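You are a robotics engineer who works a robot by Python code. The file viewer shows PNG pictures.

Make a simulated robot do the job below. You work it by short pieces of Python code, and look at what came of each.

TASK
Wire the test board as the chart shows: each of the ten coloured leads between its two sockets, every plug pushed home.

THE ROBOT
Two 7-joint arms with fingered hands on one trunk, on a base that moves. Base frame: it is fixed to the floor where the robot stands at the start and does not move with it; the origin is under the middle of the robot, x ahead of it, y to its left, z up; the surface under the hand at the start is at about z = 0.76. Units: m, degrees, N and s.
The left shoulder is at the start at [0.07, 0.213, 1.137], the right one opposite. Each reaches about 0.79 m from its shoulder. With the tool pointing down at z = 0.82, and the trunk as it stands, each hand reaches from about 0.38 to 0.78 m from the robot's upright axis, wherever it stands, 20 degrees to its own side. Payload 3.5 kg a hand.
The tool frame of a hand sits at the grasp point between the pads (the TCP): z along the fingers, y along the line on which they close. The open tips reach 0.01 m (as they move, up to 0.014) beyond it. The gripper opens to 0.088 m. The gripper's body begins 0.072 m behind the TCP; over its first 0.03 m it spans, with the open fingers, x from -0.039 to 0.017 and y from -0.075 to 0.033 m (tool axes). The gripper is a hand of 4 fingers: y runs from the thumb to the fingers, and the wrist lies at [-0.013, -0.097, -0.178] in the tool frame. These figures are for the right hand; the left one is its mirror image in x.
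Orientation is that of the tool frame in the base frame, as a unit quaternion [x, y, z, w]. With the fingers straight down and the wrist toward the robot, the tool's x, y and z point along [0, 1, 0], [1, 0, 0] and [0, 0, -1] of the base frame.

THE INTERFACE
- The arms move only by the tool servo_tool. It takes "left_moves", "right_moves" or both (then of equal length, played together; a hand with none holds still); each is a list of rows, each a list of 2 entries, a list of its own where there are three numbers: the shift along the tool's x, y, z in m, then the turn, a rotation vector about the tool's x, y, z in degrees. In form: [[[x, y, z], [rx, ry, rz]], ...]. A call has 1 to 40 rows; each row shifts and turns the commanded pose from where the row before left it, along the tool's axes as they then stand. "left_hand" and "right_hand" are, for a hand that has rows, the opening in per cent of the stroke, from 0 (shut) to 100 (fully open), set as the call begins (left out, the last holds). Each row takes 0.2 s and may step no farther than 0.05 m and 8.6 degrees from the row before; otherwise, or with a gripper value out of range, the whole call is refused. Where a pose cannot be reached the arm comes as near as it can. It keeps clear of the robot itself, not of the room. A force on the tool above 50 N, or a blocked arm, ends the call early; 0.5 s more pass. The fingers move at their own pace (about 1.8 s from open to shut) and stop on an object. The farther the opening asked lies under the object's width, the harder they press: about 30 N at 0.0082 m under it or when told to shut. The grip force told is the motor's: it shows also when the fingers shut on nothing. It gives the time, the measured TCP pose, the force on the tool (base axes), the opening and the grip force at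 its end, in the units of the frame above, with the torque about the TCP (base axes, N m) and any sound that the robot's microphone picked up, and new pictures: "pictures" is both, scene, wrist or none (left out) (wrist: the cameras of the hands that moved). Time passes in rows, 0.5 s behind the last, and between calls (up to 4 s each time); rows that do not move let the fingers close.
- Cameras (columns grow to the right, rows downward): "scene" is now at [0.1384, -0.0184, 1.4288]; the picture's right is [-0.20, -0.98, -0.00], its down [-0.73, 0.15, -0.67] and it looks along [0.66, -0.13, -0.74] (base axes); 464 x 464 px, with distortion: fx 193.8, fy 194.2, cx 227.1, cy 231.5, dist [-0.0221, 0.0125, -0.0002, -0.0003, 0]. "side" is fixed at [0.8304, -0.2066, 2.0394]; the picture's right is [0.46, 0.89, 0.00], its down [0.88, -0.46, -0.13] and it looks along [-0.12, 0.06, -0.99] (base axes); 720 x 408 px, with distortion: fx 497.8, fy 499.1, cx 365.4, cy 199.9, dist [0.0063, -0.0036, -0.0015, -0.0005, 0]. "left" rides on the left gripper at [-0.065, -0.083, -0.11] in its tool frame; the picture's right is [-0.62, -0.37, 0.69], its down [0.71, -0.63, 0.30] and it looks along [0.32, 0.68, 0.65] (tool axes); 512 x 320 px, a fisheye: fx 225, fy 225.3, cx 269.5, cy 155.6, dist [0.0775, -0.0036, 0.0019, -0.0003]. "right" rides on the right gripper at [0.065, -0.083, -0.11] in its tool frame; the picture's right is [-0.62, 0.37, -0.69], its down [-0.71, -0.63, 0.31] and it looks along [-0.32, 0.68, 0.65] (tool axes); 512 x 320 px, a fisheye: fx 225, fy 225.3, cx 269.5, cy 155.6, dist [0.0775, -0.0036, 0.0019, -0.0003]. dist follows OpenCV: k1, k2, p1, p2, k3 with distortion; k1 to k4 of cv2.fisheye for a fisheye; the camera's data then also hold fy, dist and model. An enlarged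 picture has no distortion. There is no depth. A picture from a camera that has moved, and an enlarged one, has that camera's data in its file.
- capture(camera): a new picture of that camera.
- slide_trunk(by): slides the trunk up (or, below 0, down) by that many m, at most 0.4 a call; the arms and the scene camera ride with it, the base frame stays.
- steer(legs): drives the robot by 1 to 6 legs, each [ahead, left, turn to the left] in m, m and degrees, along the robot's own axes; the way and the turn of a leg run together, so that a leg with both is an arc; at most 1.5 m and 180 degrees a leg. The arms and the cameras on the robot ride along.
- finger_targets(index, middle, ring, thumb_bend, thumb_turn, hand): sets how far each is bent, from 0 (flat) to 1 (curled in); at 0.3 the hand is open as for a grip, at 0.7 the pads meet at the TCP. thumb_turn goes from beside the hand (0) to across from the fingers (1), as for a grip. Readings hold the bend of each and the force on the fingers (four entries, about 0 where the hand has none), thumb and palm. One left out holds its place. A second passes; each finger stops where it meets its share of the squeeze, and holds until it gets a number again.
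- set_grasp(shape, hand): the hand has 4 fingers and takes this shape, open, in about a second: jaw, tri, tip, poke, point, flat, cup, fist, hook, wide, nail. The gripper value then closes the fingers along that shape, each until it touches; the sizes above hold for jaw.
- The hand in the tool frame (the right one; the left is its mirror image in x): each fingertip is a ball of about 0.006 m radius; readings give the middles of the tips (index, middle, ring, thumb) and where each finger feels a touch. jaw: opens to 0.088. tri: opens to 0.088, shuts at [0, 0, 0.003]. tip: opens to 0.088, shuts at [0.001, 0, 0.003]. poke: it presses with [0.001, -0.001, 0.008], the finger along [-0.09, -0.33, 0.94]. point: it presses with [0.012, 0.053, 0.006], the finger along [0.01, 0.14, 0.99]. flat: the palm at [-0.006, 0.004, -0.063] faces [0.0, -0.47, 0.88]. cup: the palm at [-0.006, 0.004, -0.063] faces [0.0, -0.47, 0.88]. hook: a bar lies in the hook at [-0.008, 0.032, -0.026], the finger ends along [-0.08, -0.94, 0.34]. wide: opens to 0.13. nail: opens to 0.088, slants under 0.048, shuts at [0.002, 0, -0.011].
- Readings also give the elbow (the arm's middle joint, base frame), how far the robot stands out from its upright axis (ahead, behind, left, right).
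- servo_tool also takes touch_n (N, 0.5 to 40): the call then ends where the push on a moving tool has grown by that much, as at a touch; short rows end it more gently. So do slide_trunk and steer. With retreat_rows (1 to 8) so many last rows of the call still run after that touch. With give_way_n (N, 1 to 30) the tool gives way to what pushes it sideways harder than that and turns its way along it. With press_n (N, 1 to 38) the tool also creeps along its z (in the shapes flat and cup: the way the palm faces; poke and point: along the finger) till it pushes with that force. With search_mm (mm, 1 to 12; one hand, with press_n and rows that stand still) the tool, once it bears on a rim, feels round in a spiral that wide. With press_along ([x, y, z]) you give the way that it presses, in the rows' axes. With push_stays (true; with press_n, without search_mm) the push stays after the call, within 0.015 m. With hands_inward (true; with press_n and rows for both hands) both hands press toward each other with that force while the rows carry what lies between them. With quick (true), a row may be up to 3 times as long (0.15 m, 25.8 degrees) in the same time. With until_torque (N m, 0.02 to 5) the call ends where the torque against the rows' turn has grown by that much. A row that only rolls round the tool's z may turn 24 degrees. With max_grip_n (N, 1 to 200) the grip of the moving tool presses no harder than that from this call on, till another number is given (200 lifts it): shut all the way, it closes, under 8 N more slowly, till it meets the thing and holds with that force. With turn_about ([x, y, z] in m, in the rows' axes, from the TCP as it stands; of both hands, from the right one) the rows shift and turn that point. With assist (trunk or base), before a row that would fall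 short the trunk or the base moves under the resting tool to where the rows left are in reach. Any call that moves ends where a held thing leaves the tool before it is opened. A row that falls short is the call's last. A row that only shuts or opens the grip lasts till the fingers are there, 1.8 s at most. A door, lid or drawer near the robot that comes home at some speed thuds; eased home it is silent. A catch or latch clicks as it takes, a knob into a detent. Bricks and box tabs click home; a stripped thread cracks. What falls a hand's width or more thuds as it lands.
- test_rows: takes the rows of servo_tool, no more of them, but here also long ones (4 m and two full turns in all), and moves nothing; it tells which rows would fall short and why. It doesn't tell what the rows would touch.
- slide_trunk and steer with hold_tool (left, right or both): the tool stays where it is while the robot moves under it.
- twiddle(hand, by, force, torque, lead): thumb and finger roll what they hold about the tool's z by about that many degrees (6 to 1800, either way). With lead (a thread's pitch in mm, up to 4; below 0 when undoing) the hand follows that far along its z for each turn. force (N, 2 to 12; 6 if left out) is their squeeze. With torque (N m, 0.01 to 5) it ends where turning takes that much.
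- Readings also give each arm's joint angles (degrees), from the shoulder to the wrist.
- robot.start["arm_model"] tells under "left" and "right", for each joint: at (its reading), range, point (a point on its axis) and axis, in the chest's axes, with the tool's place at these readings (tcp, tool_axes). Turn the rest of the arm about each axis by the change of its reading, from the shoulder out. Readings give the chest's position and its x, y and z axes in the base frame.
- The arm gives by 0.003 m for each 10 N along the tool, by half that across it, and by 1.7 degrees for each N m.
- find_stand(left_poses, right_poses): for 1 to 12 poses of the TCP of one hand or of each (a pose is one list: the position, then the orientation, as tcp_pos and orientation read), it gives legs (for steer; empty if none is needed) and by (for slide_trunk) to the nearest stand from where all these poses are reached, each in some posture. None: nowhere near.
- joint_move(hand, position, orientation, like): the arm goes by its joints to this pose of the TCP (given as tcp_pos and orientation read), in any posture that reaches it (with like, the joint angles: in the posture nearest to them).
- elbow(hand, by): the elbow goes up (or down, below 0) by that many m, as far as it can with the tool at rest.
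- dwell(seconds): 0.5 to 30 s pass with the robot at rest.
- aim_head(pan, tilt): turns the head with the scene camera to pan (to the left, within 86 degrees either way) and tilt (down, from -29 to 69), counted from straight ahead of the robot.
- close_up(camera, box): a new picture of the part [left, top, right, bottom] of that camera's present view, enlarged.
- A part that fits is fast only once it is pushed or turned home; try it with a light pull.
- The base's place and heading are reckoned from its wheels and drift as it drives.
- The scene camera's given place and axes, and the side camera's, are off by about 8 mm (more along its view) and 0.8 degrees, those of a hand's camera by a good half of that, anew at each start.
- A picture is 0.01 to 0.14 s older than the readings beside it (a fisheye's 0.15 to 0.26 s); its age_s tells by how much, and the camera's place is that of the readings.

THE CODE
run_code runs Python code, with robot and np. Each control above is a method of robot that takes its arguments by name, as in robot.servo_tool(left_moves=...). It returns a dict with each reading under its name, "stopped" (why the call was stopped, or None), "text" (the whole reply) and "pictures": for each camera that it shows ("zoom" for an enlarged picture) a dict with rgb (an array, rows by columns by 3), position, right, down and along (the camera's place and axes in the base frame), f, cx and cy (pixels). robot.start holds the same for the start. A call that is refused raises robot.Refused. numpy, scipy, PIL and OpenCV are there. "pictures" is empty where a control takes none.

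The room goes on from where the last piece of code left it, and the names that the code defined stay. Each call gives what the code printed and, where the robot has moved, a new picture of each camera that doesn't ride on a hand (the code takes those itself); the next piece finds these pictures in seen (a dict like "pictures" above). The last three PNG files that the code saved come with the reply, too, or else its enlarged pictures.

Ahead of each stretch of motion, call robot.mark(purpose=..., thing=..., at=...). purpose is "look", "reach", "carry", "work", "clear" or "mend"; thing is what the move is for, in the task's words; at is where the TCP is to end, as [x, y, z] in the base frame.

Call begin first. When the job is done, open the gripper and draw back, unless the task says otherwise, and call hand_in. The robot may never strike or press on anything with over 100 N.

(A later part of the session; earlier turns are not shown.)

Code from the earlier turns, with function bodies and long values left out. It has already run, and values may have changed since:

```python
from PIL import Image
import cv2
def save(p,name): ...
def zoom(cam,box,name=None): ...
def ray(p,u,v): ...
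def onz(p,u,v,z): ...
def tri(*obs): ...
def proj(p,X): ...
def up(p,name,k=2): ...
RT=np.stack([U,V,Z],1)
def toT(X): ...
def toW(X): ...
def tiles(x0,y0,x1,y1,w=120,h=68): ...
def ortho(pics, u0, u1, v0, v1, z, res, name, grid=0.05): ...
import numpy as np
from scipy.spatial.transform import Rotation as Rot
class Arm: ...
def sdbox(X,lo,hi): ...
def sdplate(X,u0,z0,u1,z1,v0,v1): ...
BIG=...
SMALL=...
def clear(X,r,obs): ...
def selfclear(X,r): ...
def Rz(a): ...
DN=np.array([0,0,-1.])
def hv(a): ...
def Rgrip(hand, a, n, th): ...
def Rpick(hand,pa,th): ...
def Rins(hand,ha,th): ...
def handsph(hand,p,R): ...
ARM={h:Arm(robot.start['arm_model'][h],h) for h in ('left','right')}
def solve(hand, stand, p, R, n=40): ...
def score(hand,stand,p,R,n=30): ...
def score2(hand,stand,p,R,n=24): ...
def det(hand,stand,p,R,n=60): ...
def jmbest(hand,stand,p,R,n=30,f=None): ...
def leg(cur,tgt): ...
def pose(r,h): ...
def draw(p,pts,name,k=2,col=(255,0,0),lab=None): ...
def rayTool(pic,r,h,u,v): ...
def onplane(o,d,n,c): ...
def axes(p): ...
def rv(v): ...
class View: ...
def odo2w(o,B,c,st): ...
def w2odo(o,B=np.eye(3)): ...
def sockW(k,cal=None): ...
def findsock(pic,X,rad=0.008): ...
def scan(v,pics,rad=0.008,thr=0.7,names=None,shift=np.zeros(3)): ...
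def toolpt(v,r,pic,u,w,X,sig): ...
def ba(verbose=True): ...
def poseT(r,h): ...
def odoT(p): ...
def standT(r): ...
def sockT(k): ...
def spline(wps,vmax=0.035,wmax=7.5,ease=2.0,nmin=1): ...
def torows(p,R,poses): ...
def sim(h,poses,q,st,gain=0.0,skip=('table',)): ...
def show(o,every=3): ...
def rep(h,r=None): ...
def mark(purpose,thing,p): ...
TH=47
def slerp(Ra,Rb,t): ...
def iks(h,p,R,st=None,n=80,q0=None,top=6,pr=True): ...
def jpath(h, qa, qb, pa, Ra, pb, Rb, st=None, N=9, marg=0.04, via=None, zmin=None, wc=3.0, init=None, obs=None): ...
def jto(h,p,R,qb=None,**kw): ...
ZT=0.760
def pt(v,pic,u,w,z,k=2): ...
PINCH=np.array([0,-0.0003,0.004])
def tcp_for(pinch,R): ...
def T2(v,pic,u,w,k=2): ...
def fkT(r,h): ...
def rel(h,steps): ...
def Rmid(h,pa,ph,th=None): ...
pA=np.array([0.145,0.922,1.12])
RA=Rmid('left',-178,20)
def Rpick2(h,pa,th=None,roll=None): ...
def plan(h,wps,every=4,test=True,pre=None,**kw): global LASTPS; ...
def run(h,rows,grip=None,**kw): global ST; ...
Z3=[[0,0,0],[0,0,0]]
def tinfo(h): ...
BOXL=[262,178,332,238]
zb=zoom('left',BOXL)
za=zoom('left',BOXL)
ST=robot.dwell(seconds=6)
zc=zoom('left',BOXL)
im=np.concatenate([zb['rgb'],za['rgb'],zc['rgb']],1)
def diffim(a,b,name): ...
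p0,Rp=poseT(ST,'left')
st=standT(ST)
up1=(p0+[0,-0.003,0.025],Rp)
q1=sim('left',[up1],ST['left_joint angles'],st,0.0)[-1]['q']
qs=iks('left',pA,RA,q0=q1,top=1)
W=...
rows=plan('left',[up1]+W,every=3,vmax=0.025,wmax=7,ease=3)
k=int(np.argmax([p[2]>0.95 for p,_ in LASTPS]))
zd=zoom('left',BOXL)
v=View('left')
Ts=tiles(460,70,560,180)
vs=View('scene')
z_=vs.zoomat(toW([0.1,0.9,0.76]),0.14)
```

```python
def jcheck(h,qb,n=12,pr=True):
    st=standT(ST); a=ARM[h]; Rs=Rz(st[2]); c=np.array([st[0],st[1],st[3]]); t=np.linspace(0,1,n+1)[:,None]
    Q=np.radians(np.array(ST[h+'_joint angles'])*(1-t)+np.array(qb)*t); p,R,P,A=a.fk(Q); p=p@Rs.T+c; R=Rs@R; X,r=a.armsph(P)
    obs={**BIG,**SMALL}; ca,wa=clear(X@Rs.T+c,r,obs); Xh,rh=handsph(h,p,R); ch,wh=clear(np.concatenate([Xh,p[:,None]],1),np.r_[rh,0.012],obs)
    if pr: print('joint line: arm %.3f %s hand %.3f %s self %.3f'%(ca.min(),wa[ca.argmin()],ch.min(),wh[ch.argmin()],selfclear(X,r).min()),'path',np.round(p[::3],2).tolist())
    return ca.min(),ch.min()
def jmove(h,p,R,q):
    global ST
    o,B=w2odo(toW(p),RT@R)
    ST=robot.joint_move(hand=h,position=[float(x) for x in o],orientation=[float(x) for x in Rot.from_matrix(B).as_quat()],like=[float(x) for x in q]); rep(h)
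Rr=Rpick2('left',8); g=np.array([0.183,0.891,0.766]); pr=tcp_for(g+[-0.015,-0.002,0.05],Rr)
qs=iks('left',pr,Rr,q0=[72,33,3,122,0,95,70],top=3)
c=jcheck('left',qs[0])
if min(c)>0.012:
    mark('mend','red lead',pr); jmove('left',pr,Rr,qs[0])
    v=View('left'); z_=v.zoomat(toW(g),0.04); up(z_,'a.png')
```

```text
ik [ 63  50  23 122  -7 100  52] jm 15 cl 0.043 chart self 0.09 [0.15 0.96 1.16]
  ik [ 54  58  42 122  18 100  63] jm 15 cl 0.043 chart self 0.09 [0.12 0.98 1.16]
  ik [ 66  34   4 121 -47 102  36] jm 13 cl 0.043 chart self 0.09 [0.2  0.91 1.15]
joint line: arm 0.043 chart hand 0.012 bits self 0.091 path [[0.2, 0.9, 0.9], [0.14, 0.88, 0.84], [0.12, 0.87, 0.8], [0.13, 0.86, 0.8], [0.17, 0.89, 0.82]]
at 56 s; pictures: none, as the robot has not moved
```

```python
pr=tcp_for(g+[-0.005,-0.002,0.075],Rr)
qs=iks('left',pr,Rr,q0=[72,40,10,122,-10,95,55],top=3)
c=jcheck('left',qs[0])
if min(c)>0.018:
    mark('mend','red lead',pr); jmove('left',pr,Rr,qs[0])
    v=View('left'); z_=v.zoomat(toW(g),0.04); up(z_,'a.png')
```

```text
ik [ 68  55  24 128  -3 101  51] jm 14 cl 0.046 chart self 0.09 [0.15 0.97 1.18]
  ik [ 72  42   7 127 -31 101  41] jm 14 cl 0.046 chart self 0.09 [0.19 0.94 1.18]
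  ik [ 54  64  49 127  22 101  60] jm 14 cl 0.046 chart self 0.09 [0.1  1.   1.17]
joint line: arm 0.046 chart hand 0.024 chassis self 0.090 path [[0.2, 0.9, 0.9], [0.14, 0.89, 0.84], [0.12, 0.87, 0.81], [0.13, 0.86, 0.81], [0.18, 0.89, 0.84]]
left stop: None T [0.1738 0.8883 0.8448] F [-0.1666  0.1491 -0.3   ] w 0.0002 grip 7.4 q [ 69  54  23 128  -4 102  51] el [0.14 0.98 1.18] zc 1.2708
at 60 s; pictures: scene, side, a.png
```

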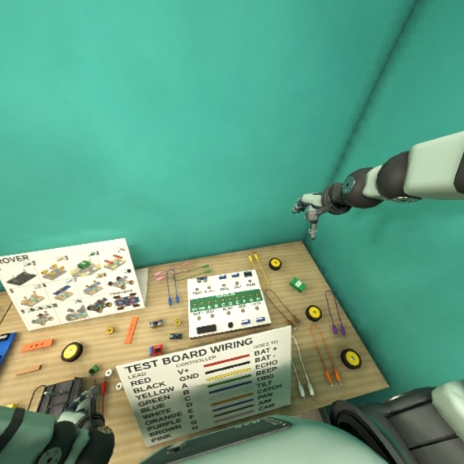

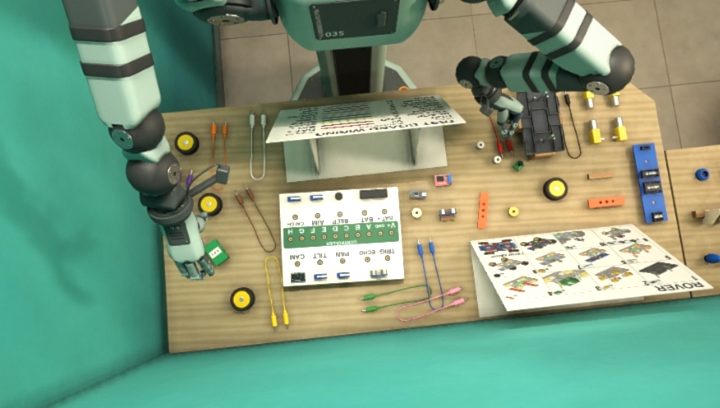

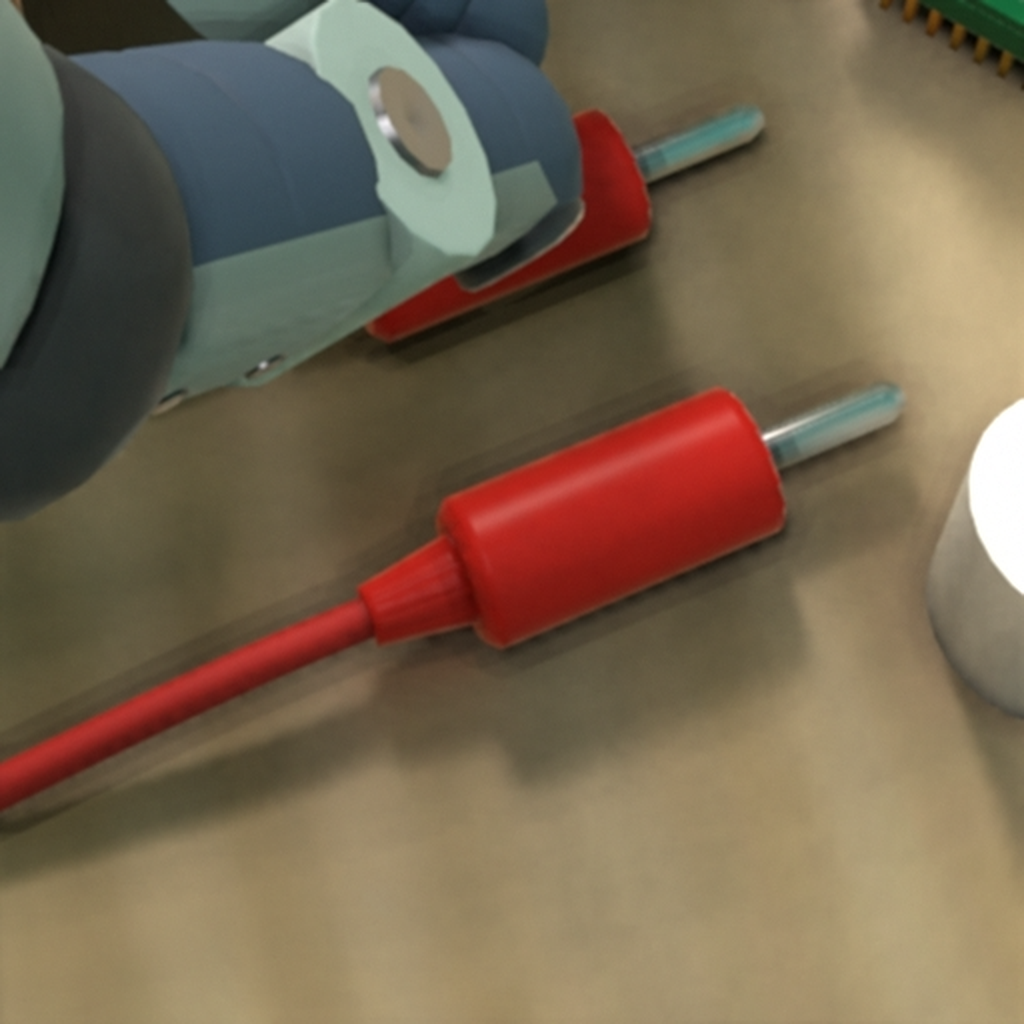

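```python
def plugT(v,pic,tip,rear,z=0.766,L=0.040,k=2):
    # tip: end of the pin; rear: middle of the barrel's rear face (L behind the tip)
    a=pt(v,pic,*tip,z,k); b=pt(v,pic,*rear,z,k); d=a-b; n=np.linalg.norm(d); d/=n
    gp=(a+b)/2+d*(L/2-0.029); pa=np.degrees(np.arctan2(d[1],d[0])); print('length %.4f (%.3f) pinch point'%(n,L),gp,'heading %.1f'%pa); return gp,pa
g,pa=plugT(v,z_,(906,396),(470,576))
def down_to(h,g,Rr,grip=24,above=0.0025,mid=0.03,every=0):
    p,R=poseT(ST,h); w=[(tcp_for(g+[0,0,above],Rr),Rr)]
    if p[2]-g[2]>mid+0.012: w=[(tcp_for(g+[0,0,mid],Rr),Rr)]+w
    return plan(h,w,every=every,vmax=0.016,ease=2)
def grab(h,force):
    p,R=poseT(ST,h); dn=[float(x) for x in R.T@DN]
    run(h,[Z3]*5,grip=15,press_n=3,press_along=dn); tinfo(h)
    run(h,[Z3]*4,grip=0,press_n=2,press_along=dn,max_grip_n=force); tinfo(h)
Rr=Rpick2('left',pa+2)
rows=down_to('left',g,Rr)
mark('mend','red lead',tcp_for(g,Rr)); run('left',rows,grip=24); tinfo('left')
za=zoom('left',BOXL); up(za,'a.png'); zs=zoom('side',[485,115,530,165]); up(zs,'b.png')
```

```text
length 0.0402 (0.040) pinch point [0.1893 0.8859 0.766 ] heading 6.8
gain 0.0 arm 0.005 chart @6 hand -0.006 bits @6 maxerr 0.000 end q [ 53  49  35 111 -12  95  44]
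gain 0.02 arm 0.005 chart @6 hand -0.006 bits @6 maxerr 0.000 end q [ 53  49  36 111 -10  94  45]
left stop: None T [0.1899 0.8882 0.7721] F [ 0.463  -0.3545  1.1   ] w 0.0212 grip 0.1 q [ 53  49  35 111 -13  95  43] el [0.13 0.96 1.13] zc 1.2709
    {'left_touch': [[0.0028, 0.027, -0.009], None, None, None], "left joints allow a turn about the tool's z of": [50.0, -20.0]}
  pinch [0.1926 0.8881 0.7692] ff [1.6, 0.0, 0.0, 0.0, 0.0, 0.0] tips [-0.0008, 0.0167, 0.0034] [-0.0005, -0.017, 0.0013] touch [[0.0028, 0.027, -0.009], None, None, None] depth [-0.0024, None, None, None]
at 62 s; pictures: scene, side, a.png, b.png
```

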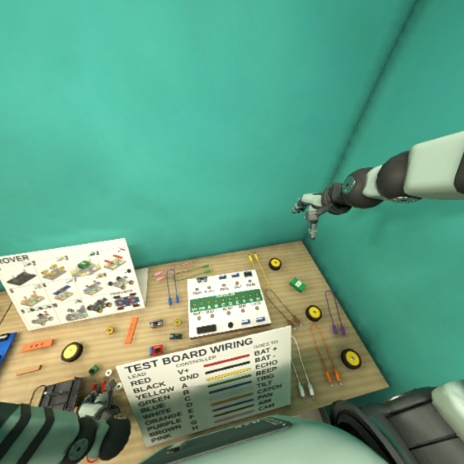

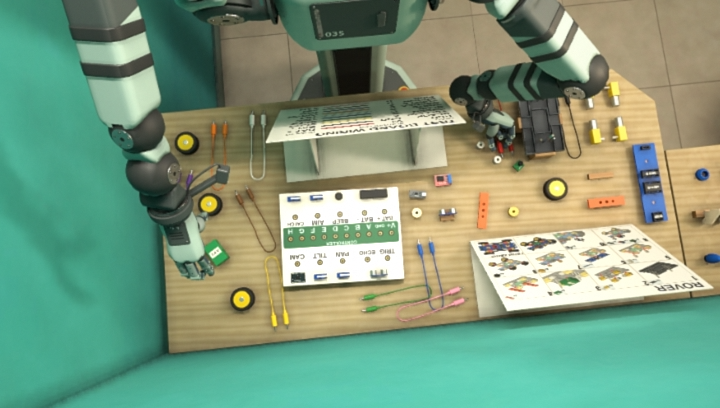

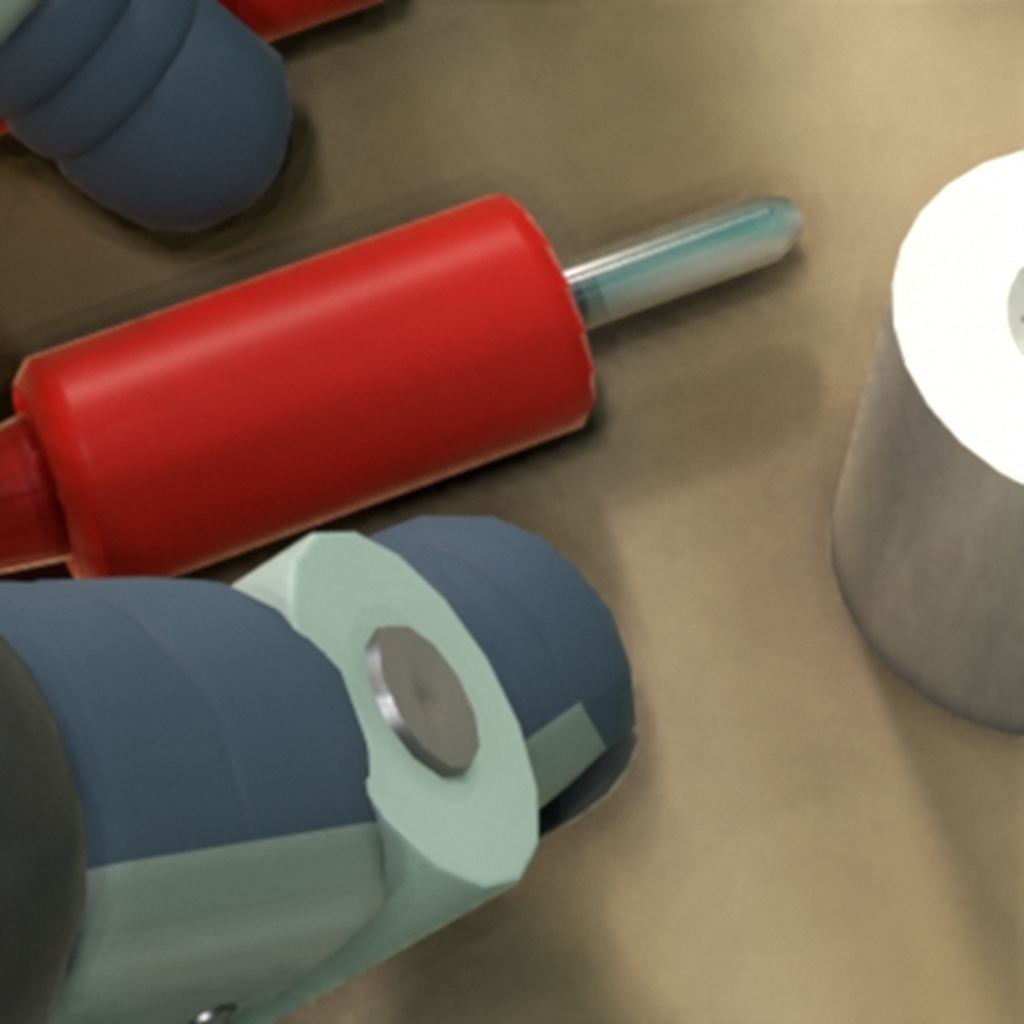

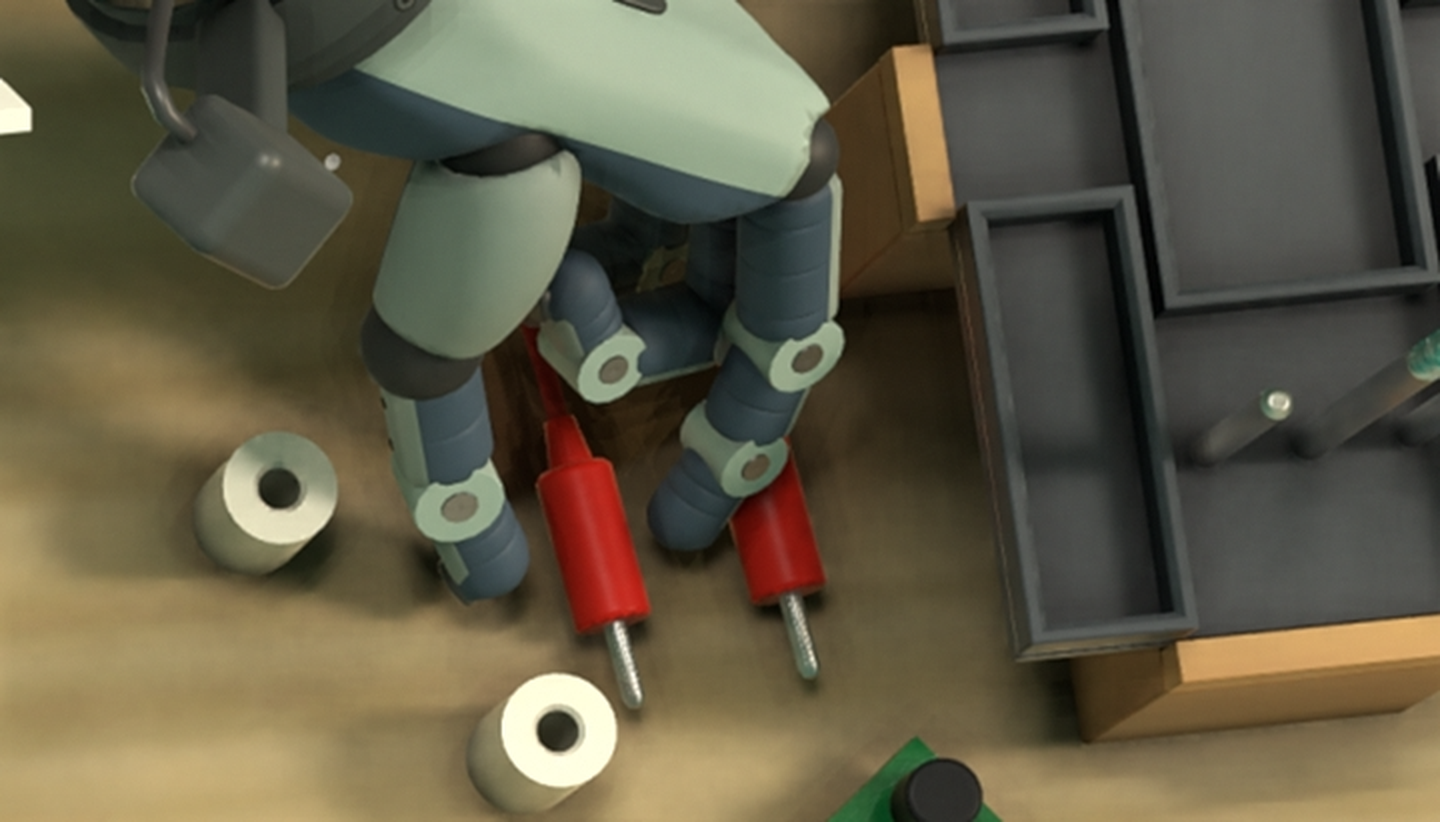

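```python
p,R=poseT(ST,'left'); dn=[float(x) for x in R.T@DN]
run('left',rel('left',[[-0.002,-0.0008,0]])+[Z3]*5,grip=15,press_n=3,press_along=dn); tinfo('left')
za=zoom('left',BOXL); up(za,'a.png')
run('left',[Z3]*4,grip=0,press_n=2,press_along=dn,max_grip_n=10); tinfo('left')
zb=zoom('left',BOXL); up(zb,'b.png'); zs=zoom('side',[485,115,530,165]); up(zs,'c.png')
```

```text
left stop: None T [0.1865 0.8863 0.7707] F [ 0.0717 -0.7245  3.8   ] w 0.0141 grip 4.7 q [ 53  49  35 111 -13  95  43] el [0.13 0.96 1.13] zc 1.2709
    {'left_mean force': [-0.21, -0.05, 1.9], 'left_touch': [[0.0003, 0.0047, 0.0036], None, None, [-0.0001, -0.0061, 0.0036]], 'right_mean force': [-0.1, 0.01, 0.07], "left joints allow a turn about the tool's z of": [50.0, -20.0]}
  pinch [0.1893 0.8862 0.7678] ff [3.4, 0.0, 0.0, 0.1, 4.1, 0.1] tips [-0.0009, 0.0088, 0.0021] [-0.0016, -0.01, 0.0007] touch [[0.0003, 0.0047, 0.0036], None, None, [-0.0001, -0.0061, 0.0036]] depth [0.0032, None, None, 0.0021]
left stop: None T [0.1869 0.8867 0.7714] F [-1.263  -0.0698  2.5   ] w 0.0113 grip 10.0 q [ 53  49  35 111 -13  95  43] el [0.13 0.95 1.13] zc 1.2709
    {'left_mean force': [-0.83, 0.21, 3.3], 'left_touch': [[0.0005, 0.0043, 0.0029], None, None, [-0.0001, -0.0048, 0.0036]], 'right_mean force': [-0.11, 0.17, -0.14], "left joints allow a turn about the tool's z of": [50.0, -20.0]}
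  pinch [0.1897 0.8865 0.7685] ff [7.6, 0.0, 0.0, 0.0, 7.8, 0.0] tips [-0.0006, 0.0083, 0.0019] [-0.0003, -0.0083, 0.0014] touch [[0.0005, 0.0043, 0.0029], None, None, [-0.0001, -0.0048, 0.0036]] depth [0.0028, None, None, 0.0022]
at 65 s; pictures: scene, side, a.png, b.png, c.png
```

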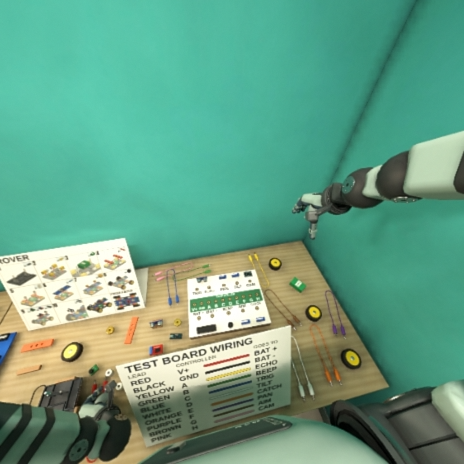

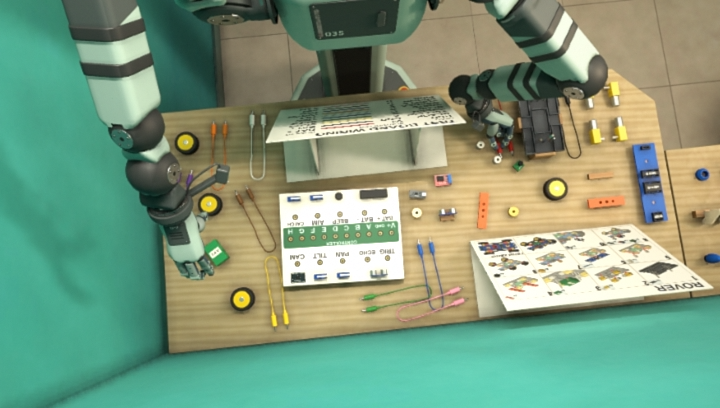

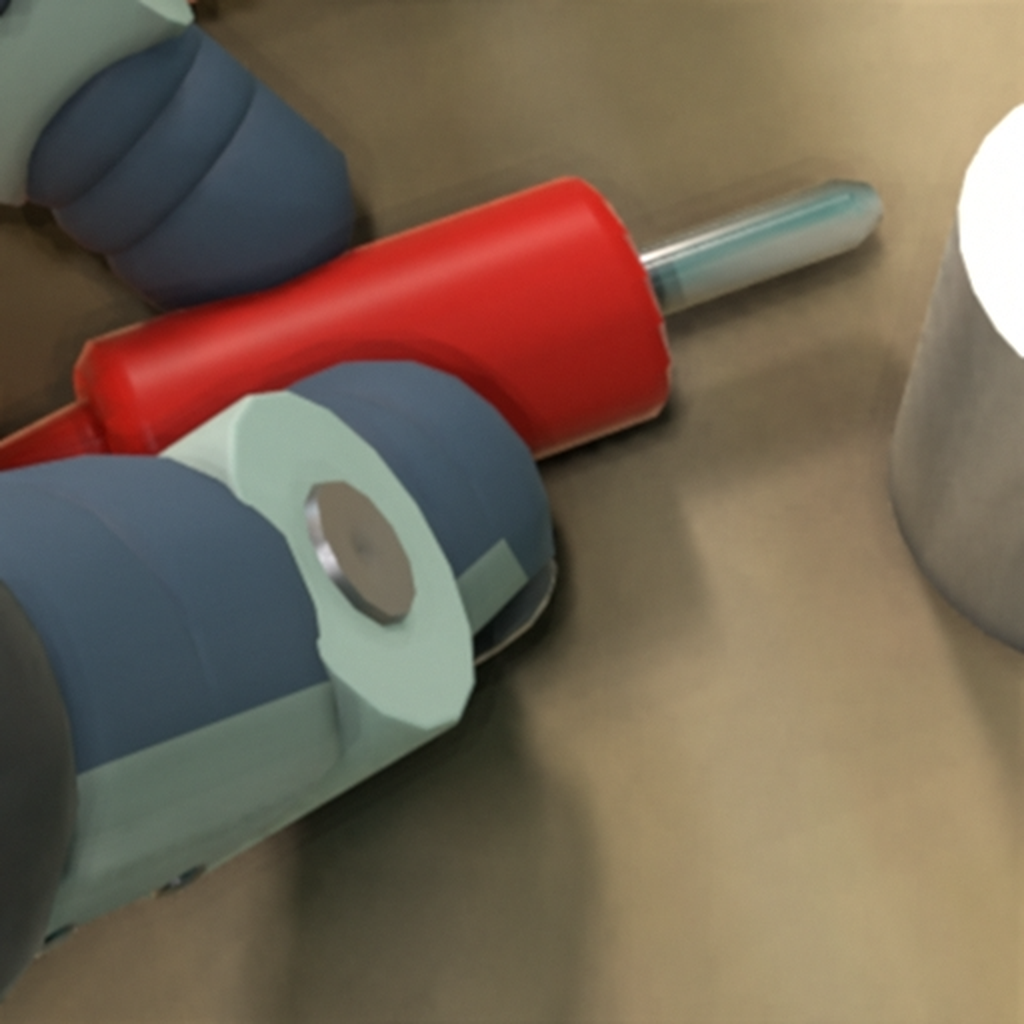

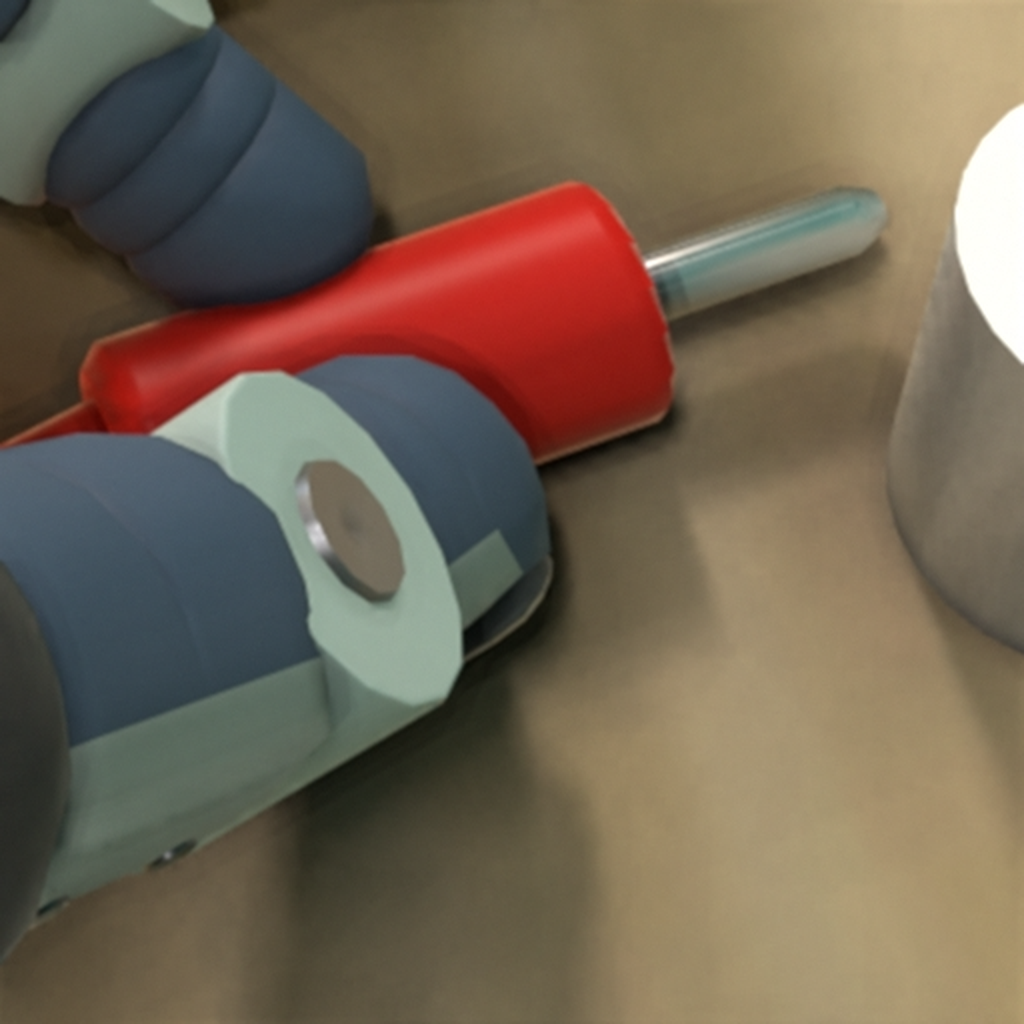

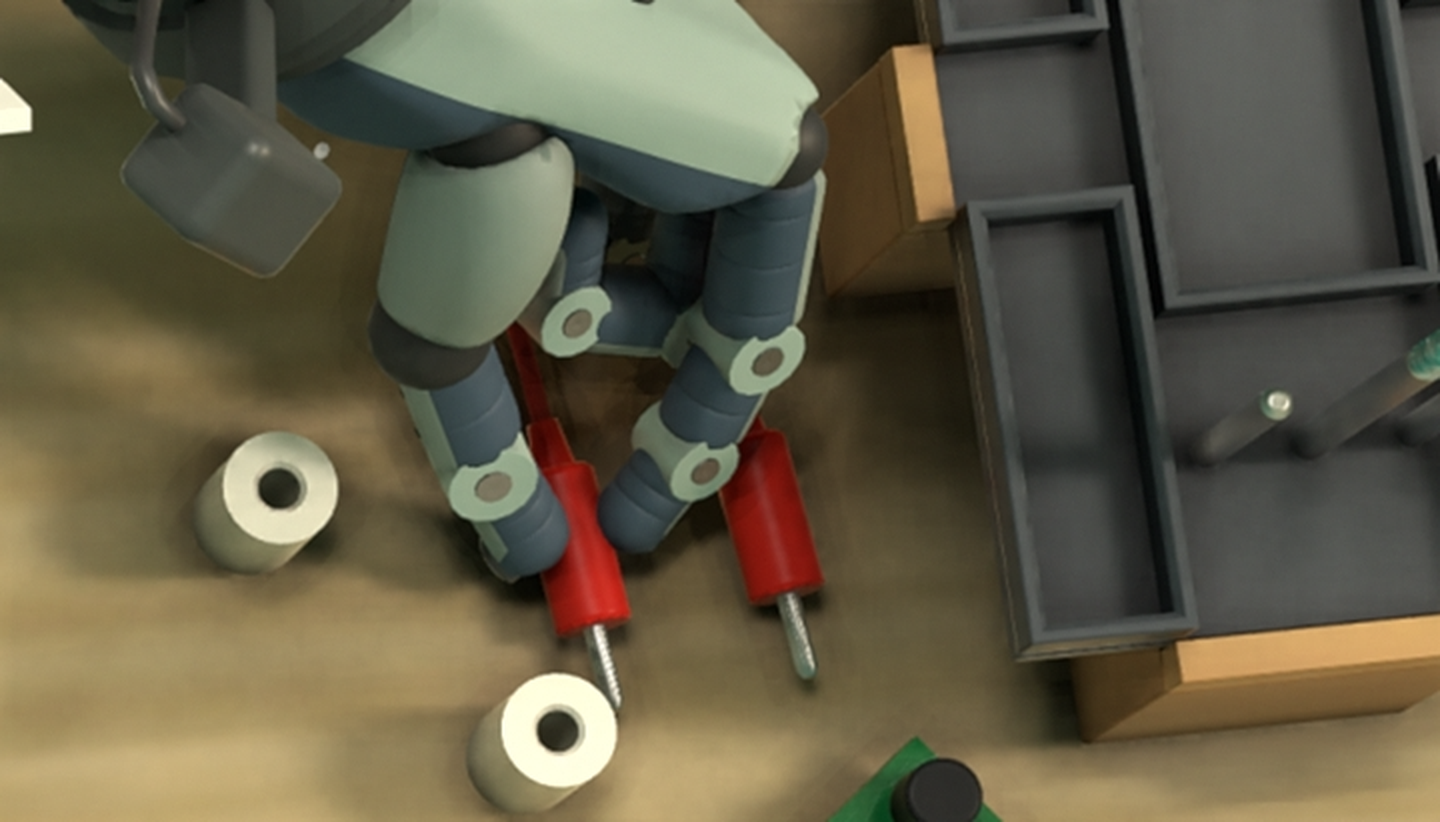

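```python
run('left',[Z3]*7,grip=19,press_n=3,press_along=dn); tinfo('left')
za=zoom('left',BOXL); up(za,'a.png')
```

```text
left stop: None T [0.1885 0.8871 0.7689] F [0.2615 0.4262 3.4   ] w 0.0165 grip 0.0 q [ 53  49  35 110 -13  95  43] el [0.14 0.96 1.13] zc 1.271
    {'left_mean force': [-0.05, 0.12, 1.25], 'left_touch': [[0.0033, 0.0116, 0.0083], None, None, [-0.0002, -0.0062, 0.0029]], 'right_mean force': [-0.27, -0.09, -0.03], "left joints allow a turn about the tool's z of": [50.0, -20.0]}
  pinch [0.1913 0.8869 0.766 ] ff [4.2, 0.1, 0.1, 0.0, 0.4, 0.1] tips [-0.0014, 0.0107, 0.0033] [-0.0009, -0.0122, 0.0026] touch [[0.0033, 0.0116, 0.0083], None, None, [-0.0002, -0.0062, 0.0029]] depth [0.0093, None, None, 0.0015]
at 67 s; pictures: scene, side, a.png
```

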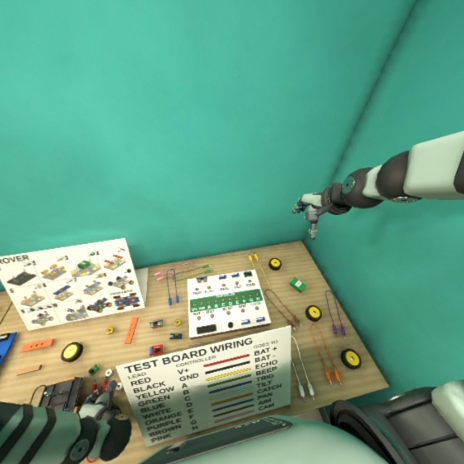

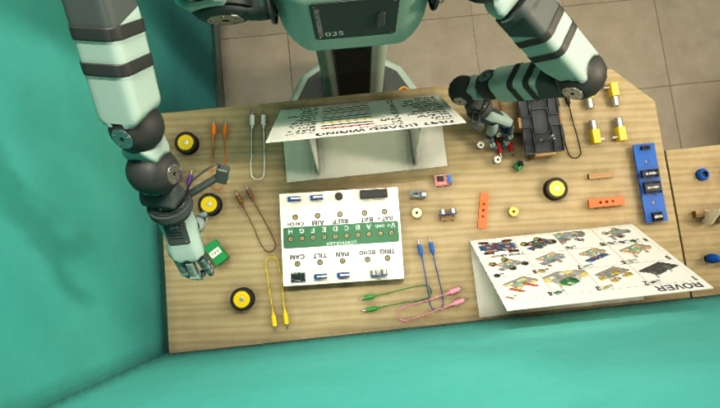

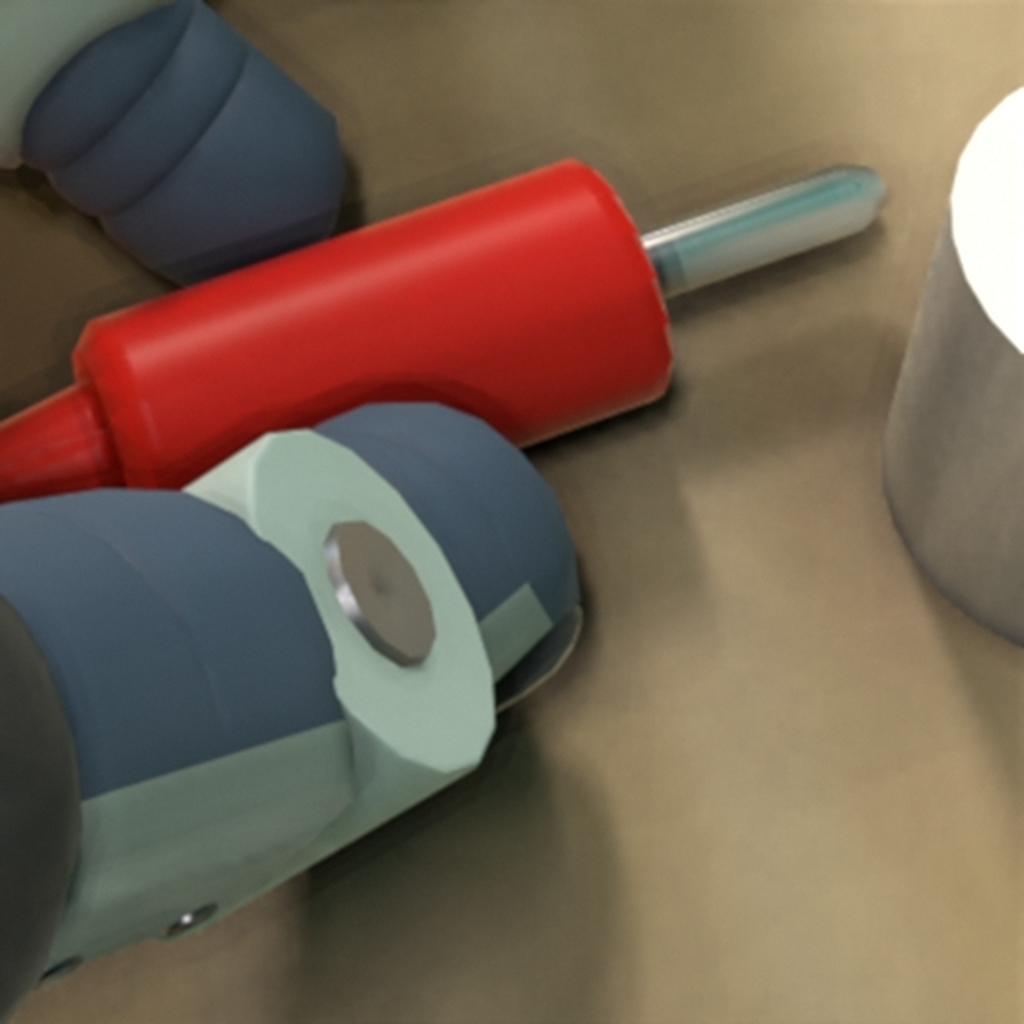

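```python
p,R=poseT(ST,'left'); pc=p+R@PINCH; R2=rv(np.radians(-3.5)*np.cross(R[:,1],DN))@R
run('left',torows(p,R,[(pc-R2@PINCH,R2)])+[Z3]*3,press_n=4,press_along=dn); tinfo('left')
p,R=poseT(ST,'left'); dn=[float(x) for x in R.T@DN]
run('left',[Z3]*4,grip=0,press_n=4,press_along=dn,max_grip_n=10); tinfo('left')
zb=zoom('left',BOXL); up(zb,'a.png')
```

```text
left stop: None T [0.1883 0.8869 0.7685] F [1.2649 0.6084 4.5   ] w 0.0155 grip 0.1 q [ 50  48  39 109 -13  98  40] el [0.13 0.95 1.12] zc 1.2709
    {'left_mean force': [0.65, 0.36, 3.88], 'left_touch': [[0.003, 0.0107, 0.0079], None, None, [-0.0003, -0.0061, 0.0026]], 'right_mean force': [-0.22, 0.33, 0.17], "left joints allow a turn about the tool's z of": [50.0, -20.0]}
  pinch [0.1911 0.887  0.7656] ff [4.8, 0.1, 0.0, 0.0, 0.7, 0.0] tips [-0.0006, 0.0096, 0.0034] [-0.0009, -0.0122, 0.0026] touch [[0.003, 0.0107, 0.0079], None, None, [-0.0003, -0.0061, 0.0026]] depth [0.0081, None, None, 0.0016]
left stop: None T [0.1875 0.8858 0.7686] F [-0.0543  0.4087  3.1   ] w 0.0139 grip 10.1 q [ 50  48  39 109 -13  98  40] el [0.13 0.95 1.12] zc 1.2709
    {'left_mean force': [0.35, 0.11, 3.4], 'left_touch': [[-0.0013, 0.0058, 0.0029], None, None, [-0.0005, -0.0064, 0.0031]], 'right_mean force': [-0.59, 0.15, 0.02], "left joints allow a turn about the tool's z of": [50.0, -20.0]}
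  pinch [0.1902 0.8859 0.7657] ff [7.6, 0.0, 0.0, 0.0, 8.6, 0.0] tips [-0.0009, 0.0094, 0.0022] [-0.0008, -0.0106, 0.0013] touch [[-0.0013, 0.0058, 0.0029], None, None, [-0.0005, -0.0064, 0.0031]] depth [0.0014, None, None, 0.0018]
at 69 s; pictures: scene, side, a.png
```

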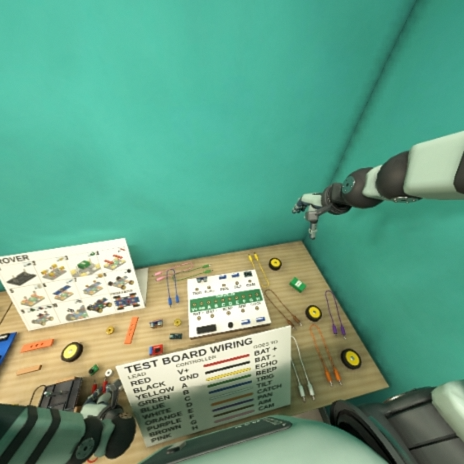

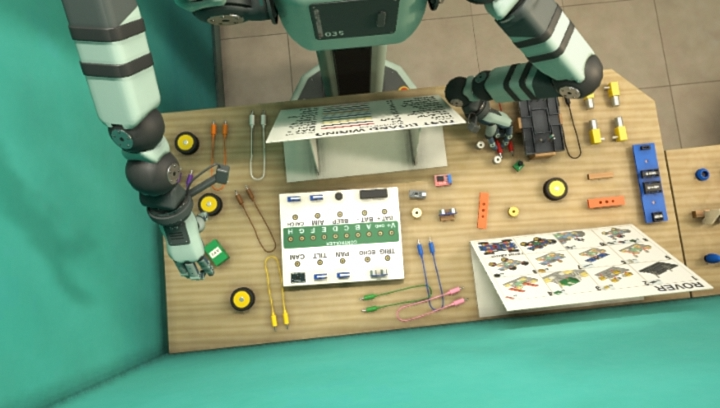

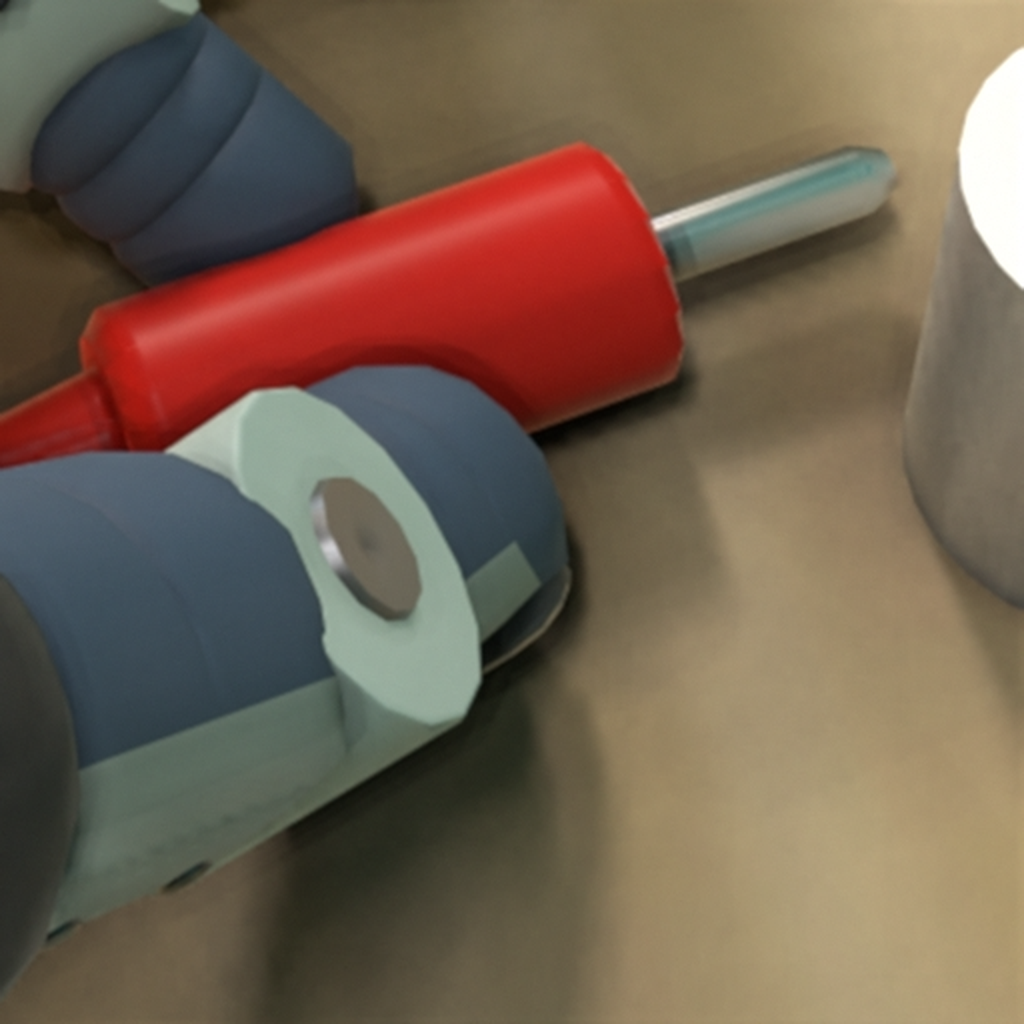

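```python
zs=zoom('side',[440,80,520,165]); print('chart corner px now/then'); up(zs,'c.png',1)
p0,Rp=poseT(ST,'left'); pc=p0+Rp@PINCH
def pitch(h,R,deg):
    # turn about the pinch axis so that the pin goes down
    return R@rv(np.radians(deg)*np.array([0,-ARM[h].sx,0]))
a_t=np.array([-np.sin(np.radians(TH)),0,np.cos(np.radians(TH))]); print(Rp@a_t,pitch('left',Rp,20)@a_t)
R1=Rz(-6)@pitch('left',Rp,15)
pre=[(p0+[0,0,d],Rp) for d in (0.003,0.009,0.017)]
rows=plan('left',[(pc+[-0.005,0.004,0.075]-R1@PINCH,R1)],pre=pre,vmax=0.012,ease=1,every=2)
mark('carry','red lead',LASTPS[-1][0])
run('left',rows); tinfo('left')
zd=zoom('left',BOXL); diffim(zb,zd,'a.png'); v=View('left'); up(v.full,'b.png')
```

```text
chart corner px now/then
[0.988  0.1547 0.0003] [ 0.9298  0.1366 -0.3416]
 0 [0.187 0.886 0.772] [ 50  49  39 109 -13  98  39] err 0.000 arm -0.004 chart hand -0.008 bits self 0.10 el [0.13 0.95 1.12]
 2 [0.187 0.886 0.786] [ 53  50  37 113 -12  99  40] err 0.000 arm 0.001 chart hand 0.002 chart self 0.09 el [0.14 0.96 1.13]
 4 [0.186 0.887 0.8  ] [ 56  54  37 118 -10  98  35] err 0.000 arm 0.010 chart hand 0.011 chart self 0.09 el [0.13 0.97 1.15]
 6 [0.185 0.888 0.82 ] [ 59  61  39 124  -8  96  27] err 0.000 arm 0.021 chart hand 0.022 chart self 0.09 el [0.11 0.99 1.17]
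 8 [0.184 0.89  0.839] [ 59  69  44 130 -10  94  13] err 0.000 arm 0.031 chart hand 0.031 chart self 0.10 el [0.09 1.01 1.19]
 9 [0.183 0.89  0.844] [ 58  71  46 131 -12  93   9] err 0.000 arm 0.034 chart hand 0.034 chart self 0.10 el [0.08 1.01 1.19]
gain 0.0 arm -0.004 chart @0 hand -0.008 bits @0 maxerr 0.000 end q [ 58  71  46 131 -12  93   9]
gain 0.02 arm -0.004 chart @0 hand -0.008 bits @0 maxerr 0.000 end q [ 57  71  47 131 -11  93   9]
10 rows: every row is in reach
left stop: None T [0.1828 0.8911 0.8438] F [-0.8911  0.0774  0.8   ] w 0.0144 grip 4.3 q [ 59  70  45 131 -12  94   9] el [0.07 1.02 1.19] zc 1.2709
    {'left_touch': [[-0.0004, 0.007, 0.0037], None, None, [0.0005, -0.0068, 0.003]], "left joints allow a turn about the tool's z of": [60.0, 0.0]}
  pinch [0.1847 0.8908 0.8403] ff [2.5, 0.0, 0.1, 0.1, 2.5, 0.1] tips [-0.0002, 0.0099, 0.0025] [-0.0014, -0.011, 0.0019] touch [[-0.0004, 0.007, 0.0037], None, None, [0.0005, -0.0068, 0.003]] depth [0.0033, None, None, 0.0027]
at 73 s; pictures: scene, side, c.png, a.png, b.png
```

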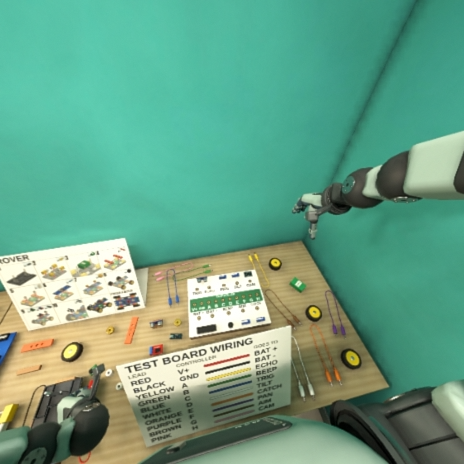

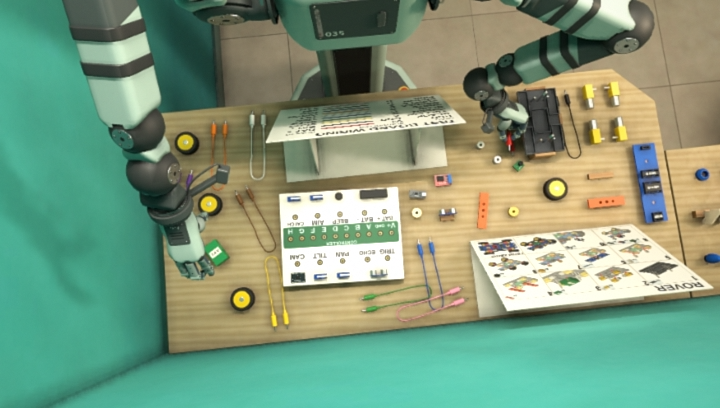

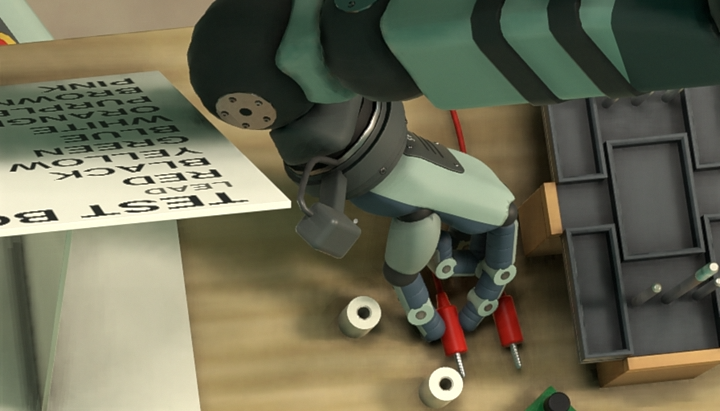

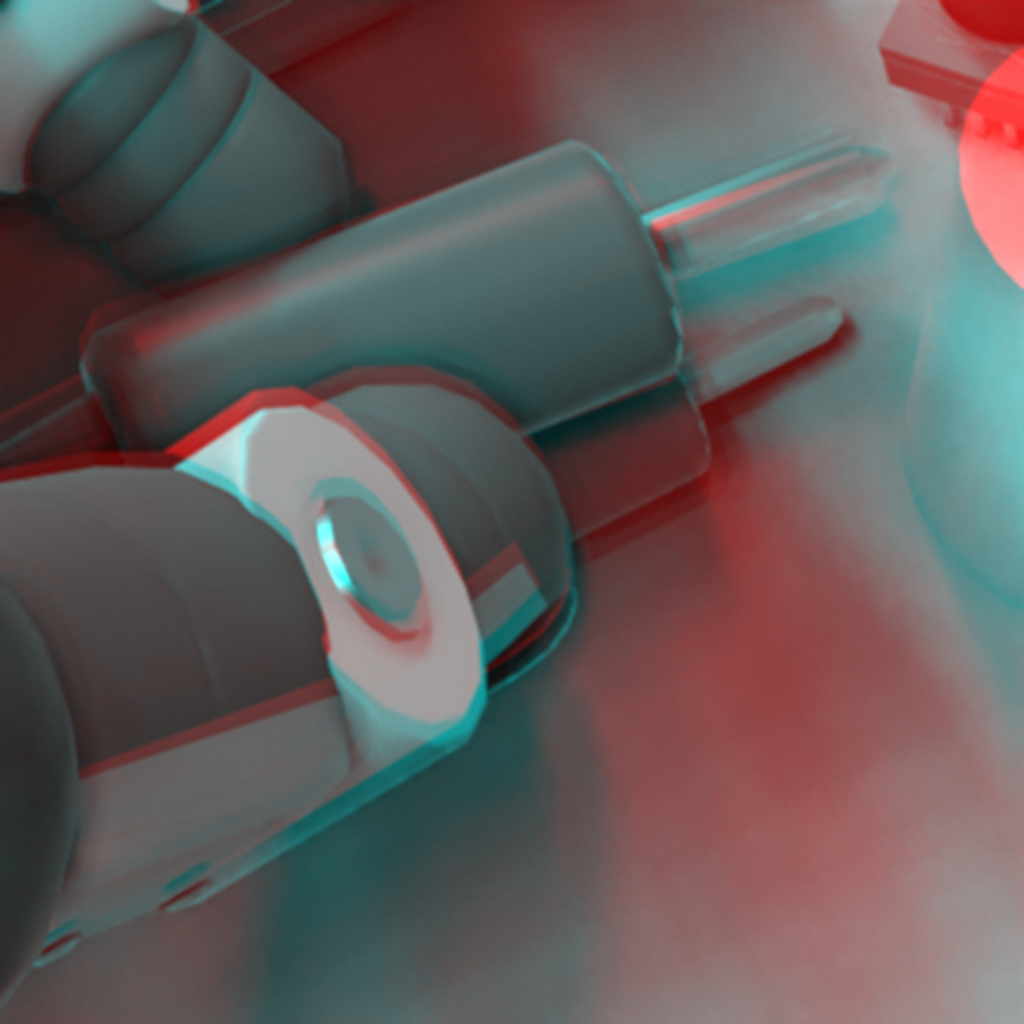

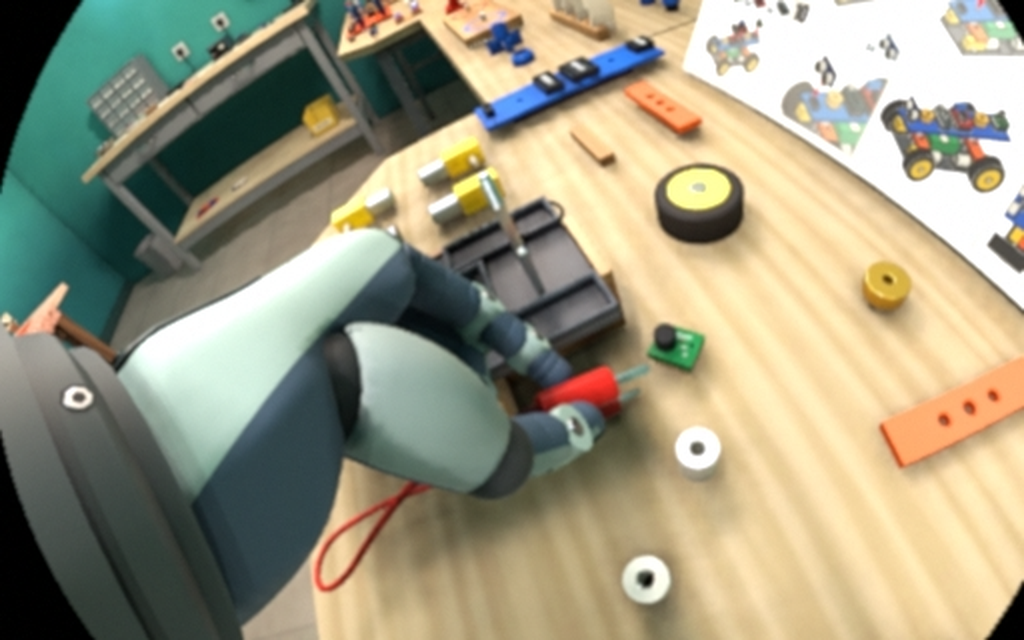

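```python
za=zoom('left',[130,200,270,310]); up(za,'a.png')
zoom('scene',[40,390,120,464],'b.png')
zs=zoom('side',[480,85,540,160]); up(zs,'c.png')
print(pt(v,v.full,319,580,0.7615))
ST=robot.dwell(seconds=1); rep('left'); print(ST['left_torque'])
```

```text
[0.0068 0.8937 0.7615]
left stop: None T [0.1832 0.891  0.8433] F [-0.1123 -0.2596  0.3   ] w 0.0144 grip 4.3 q [ 59  70  45 131 -12  94  10] el [0.07 1.02 1.19] zc 1.2709
    {'left_mean force': [0.26, -0.22, -0.28], 'left_touch': [[-0.0011, 0.0064, 0.0036], None, None, [0.001, -0.0063, 0.0024]], 'right_mean force': [0.06, -0.14, -0.21]}
[-0.01, -0.01, 0.0]
at 74 s; pictures: scene, side, a.png, b.png, c.png
```

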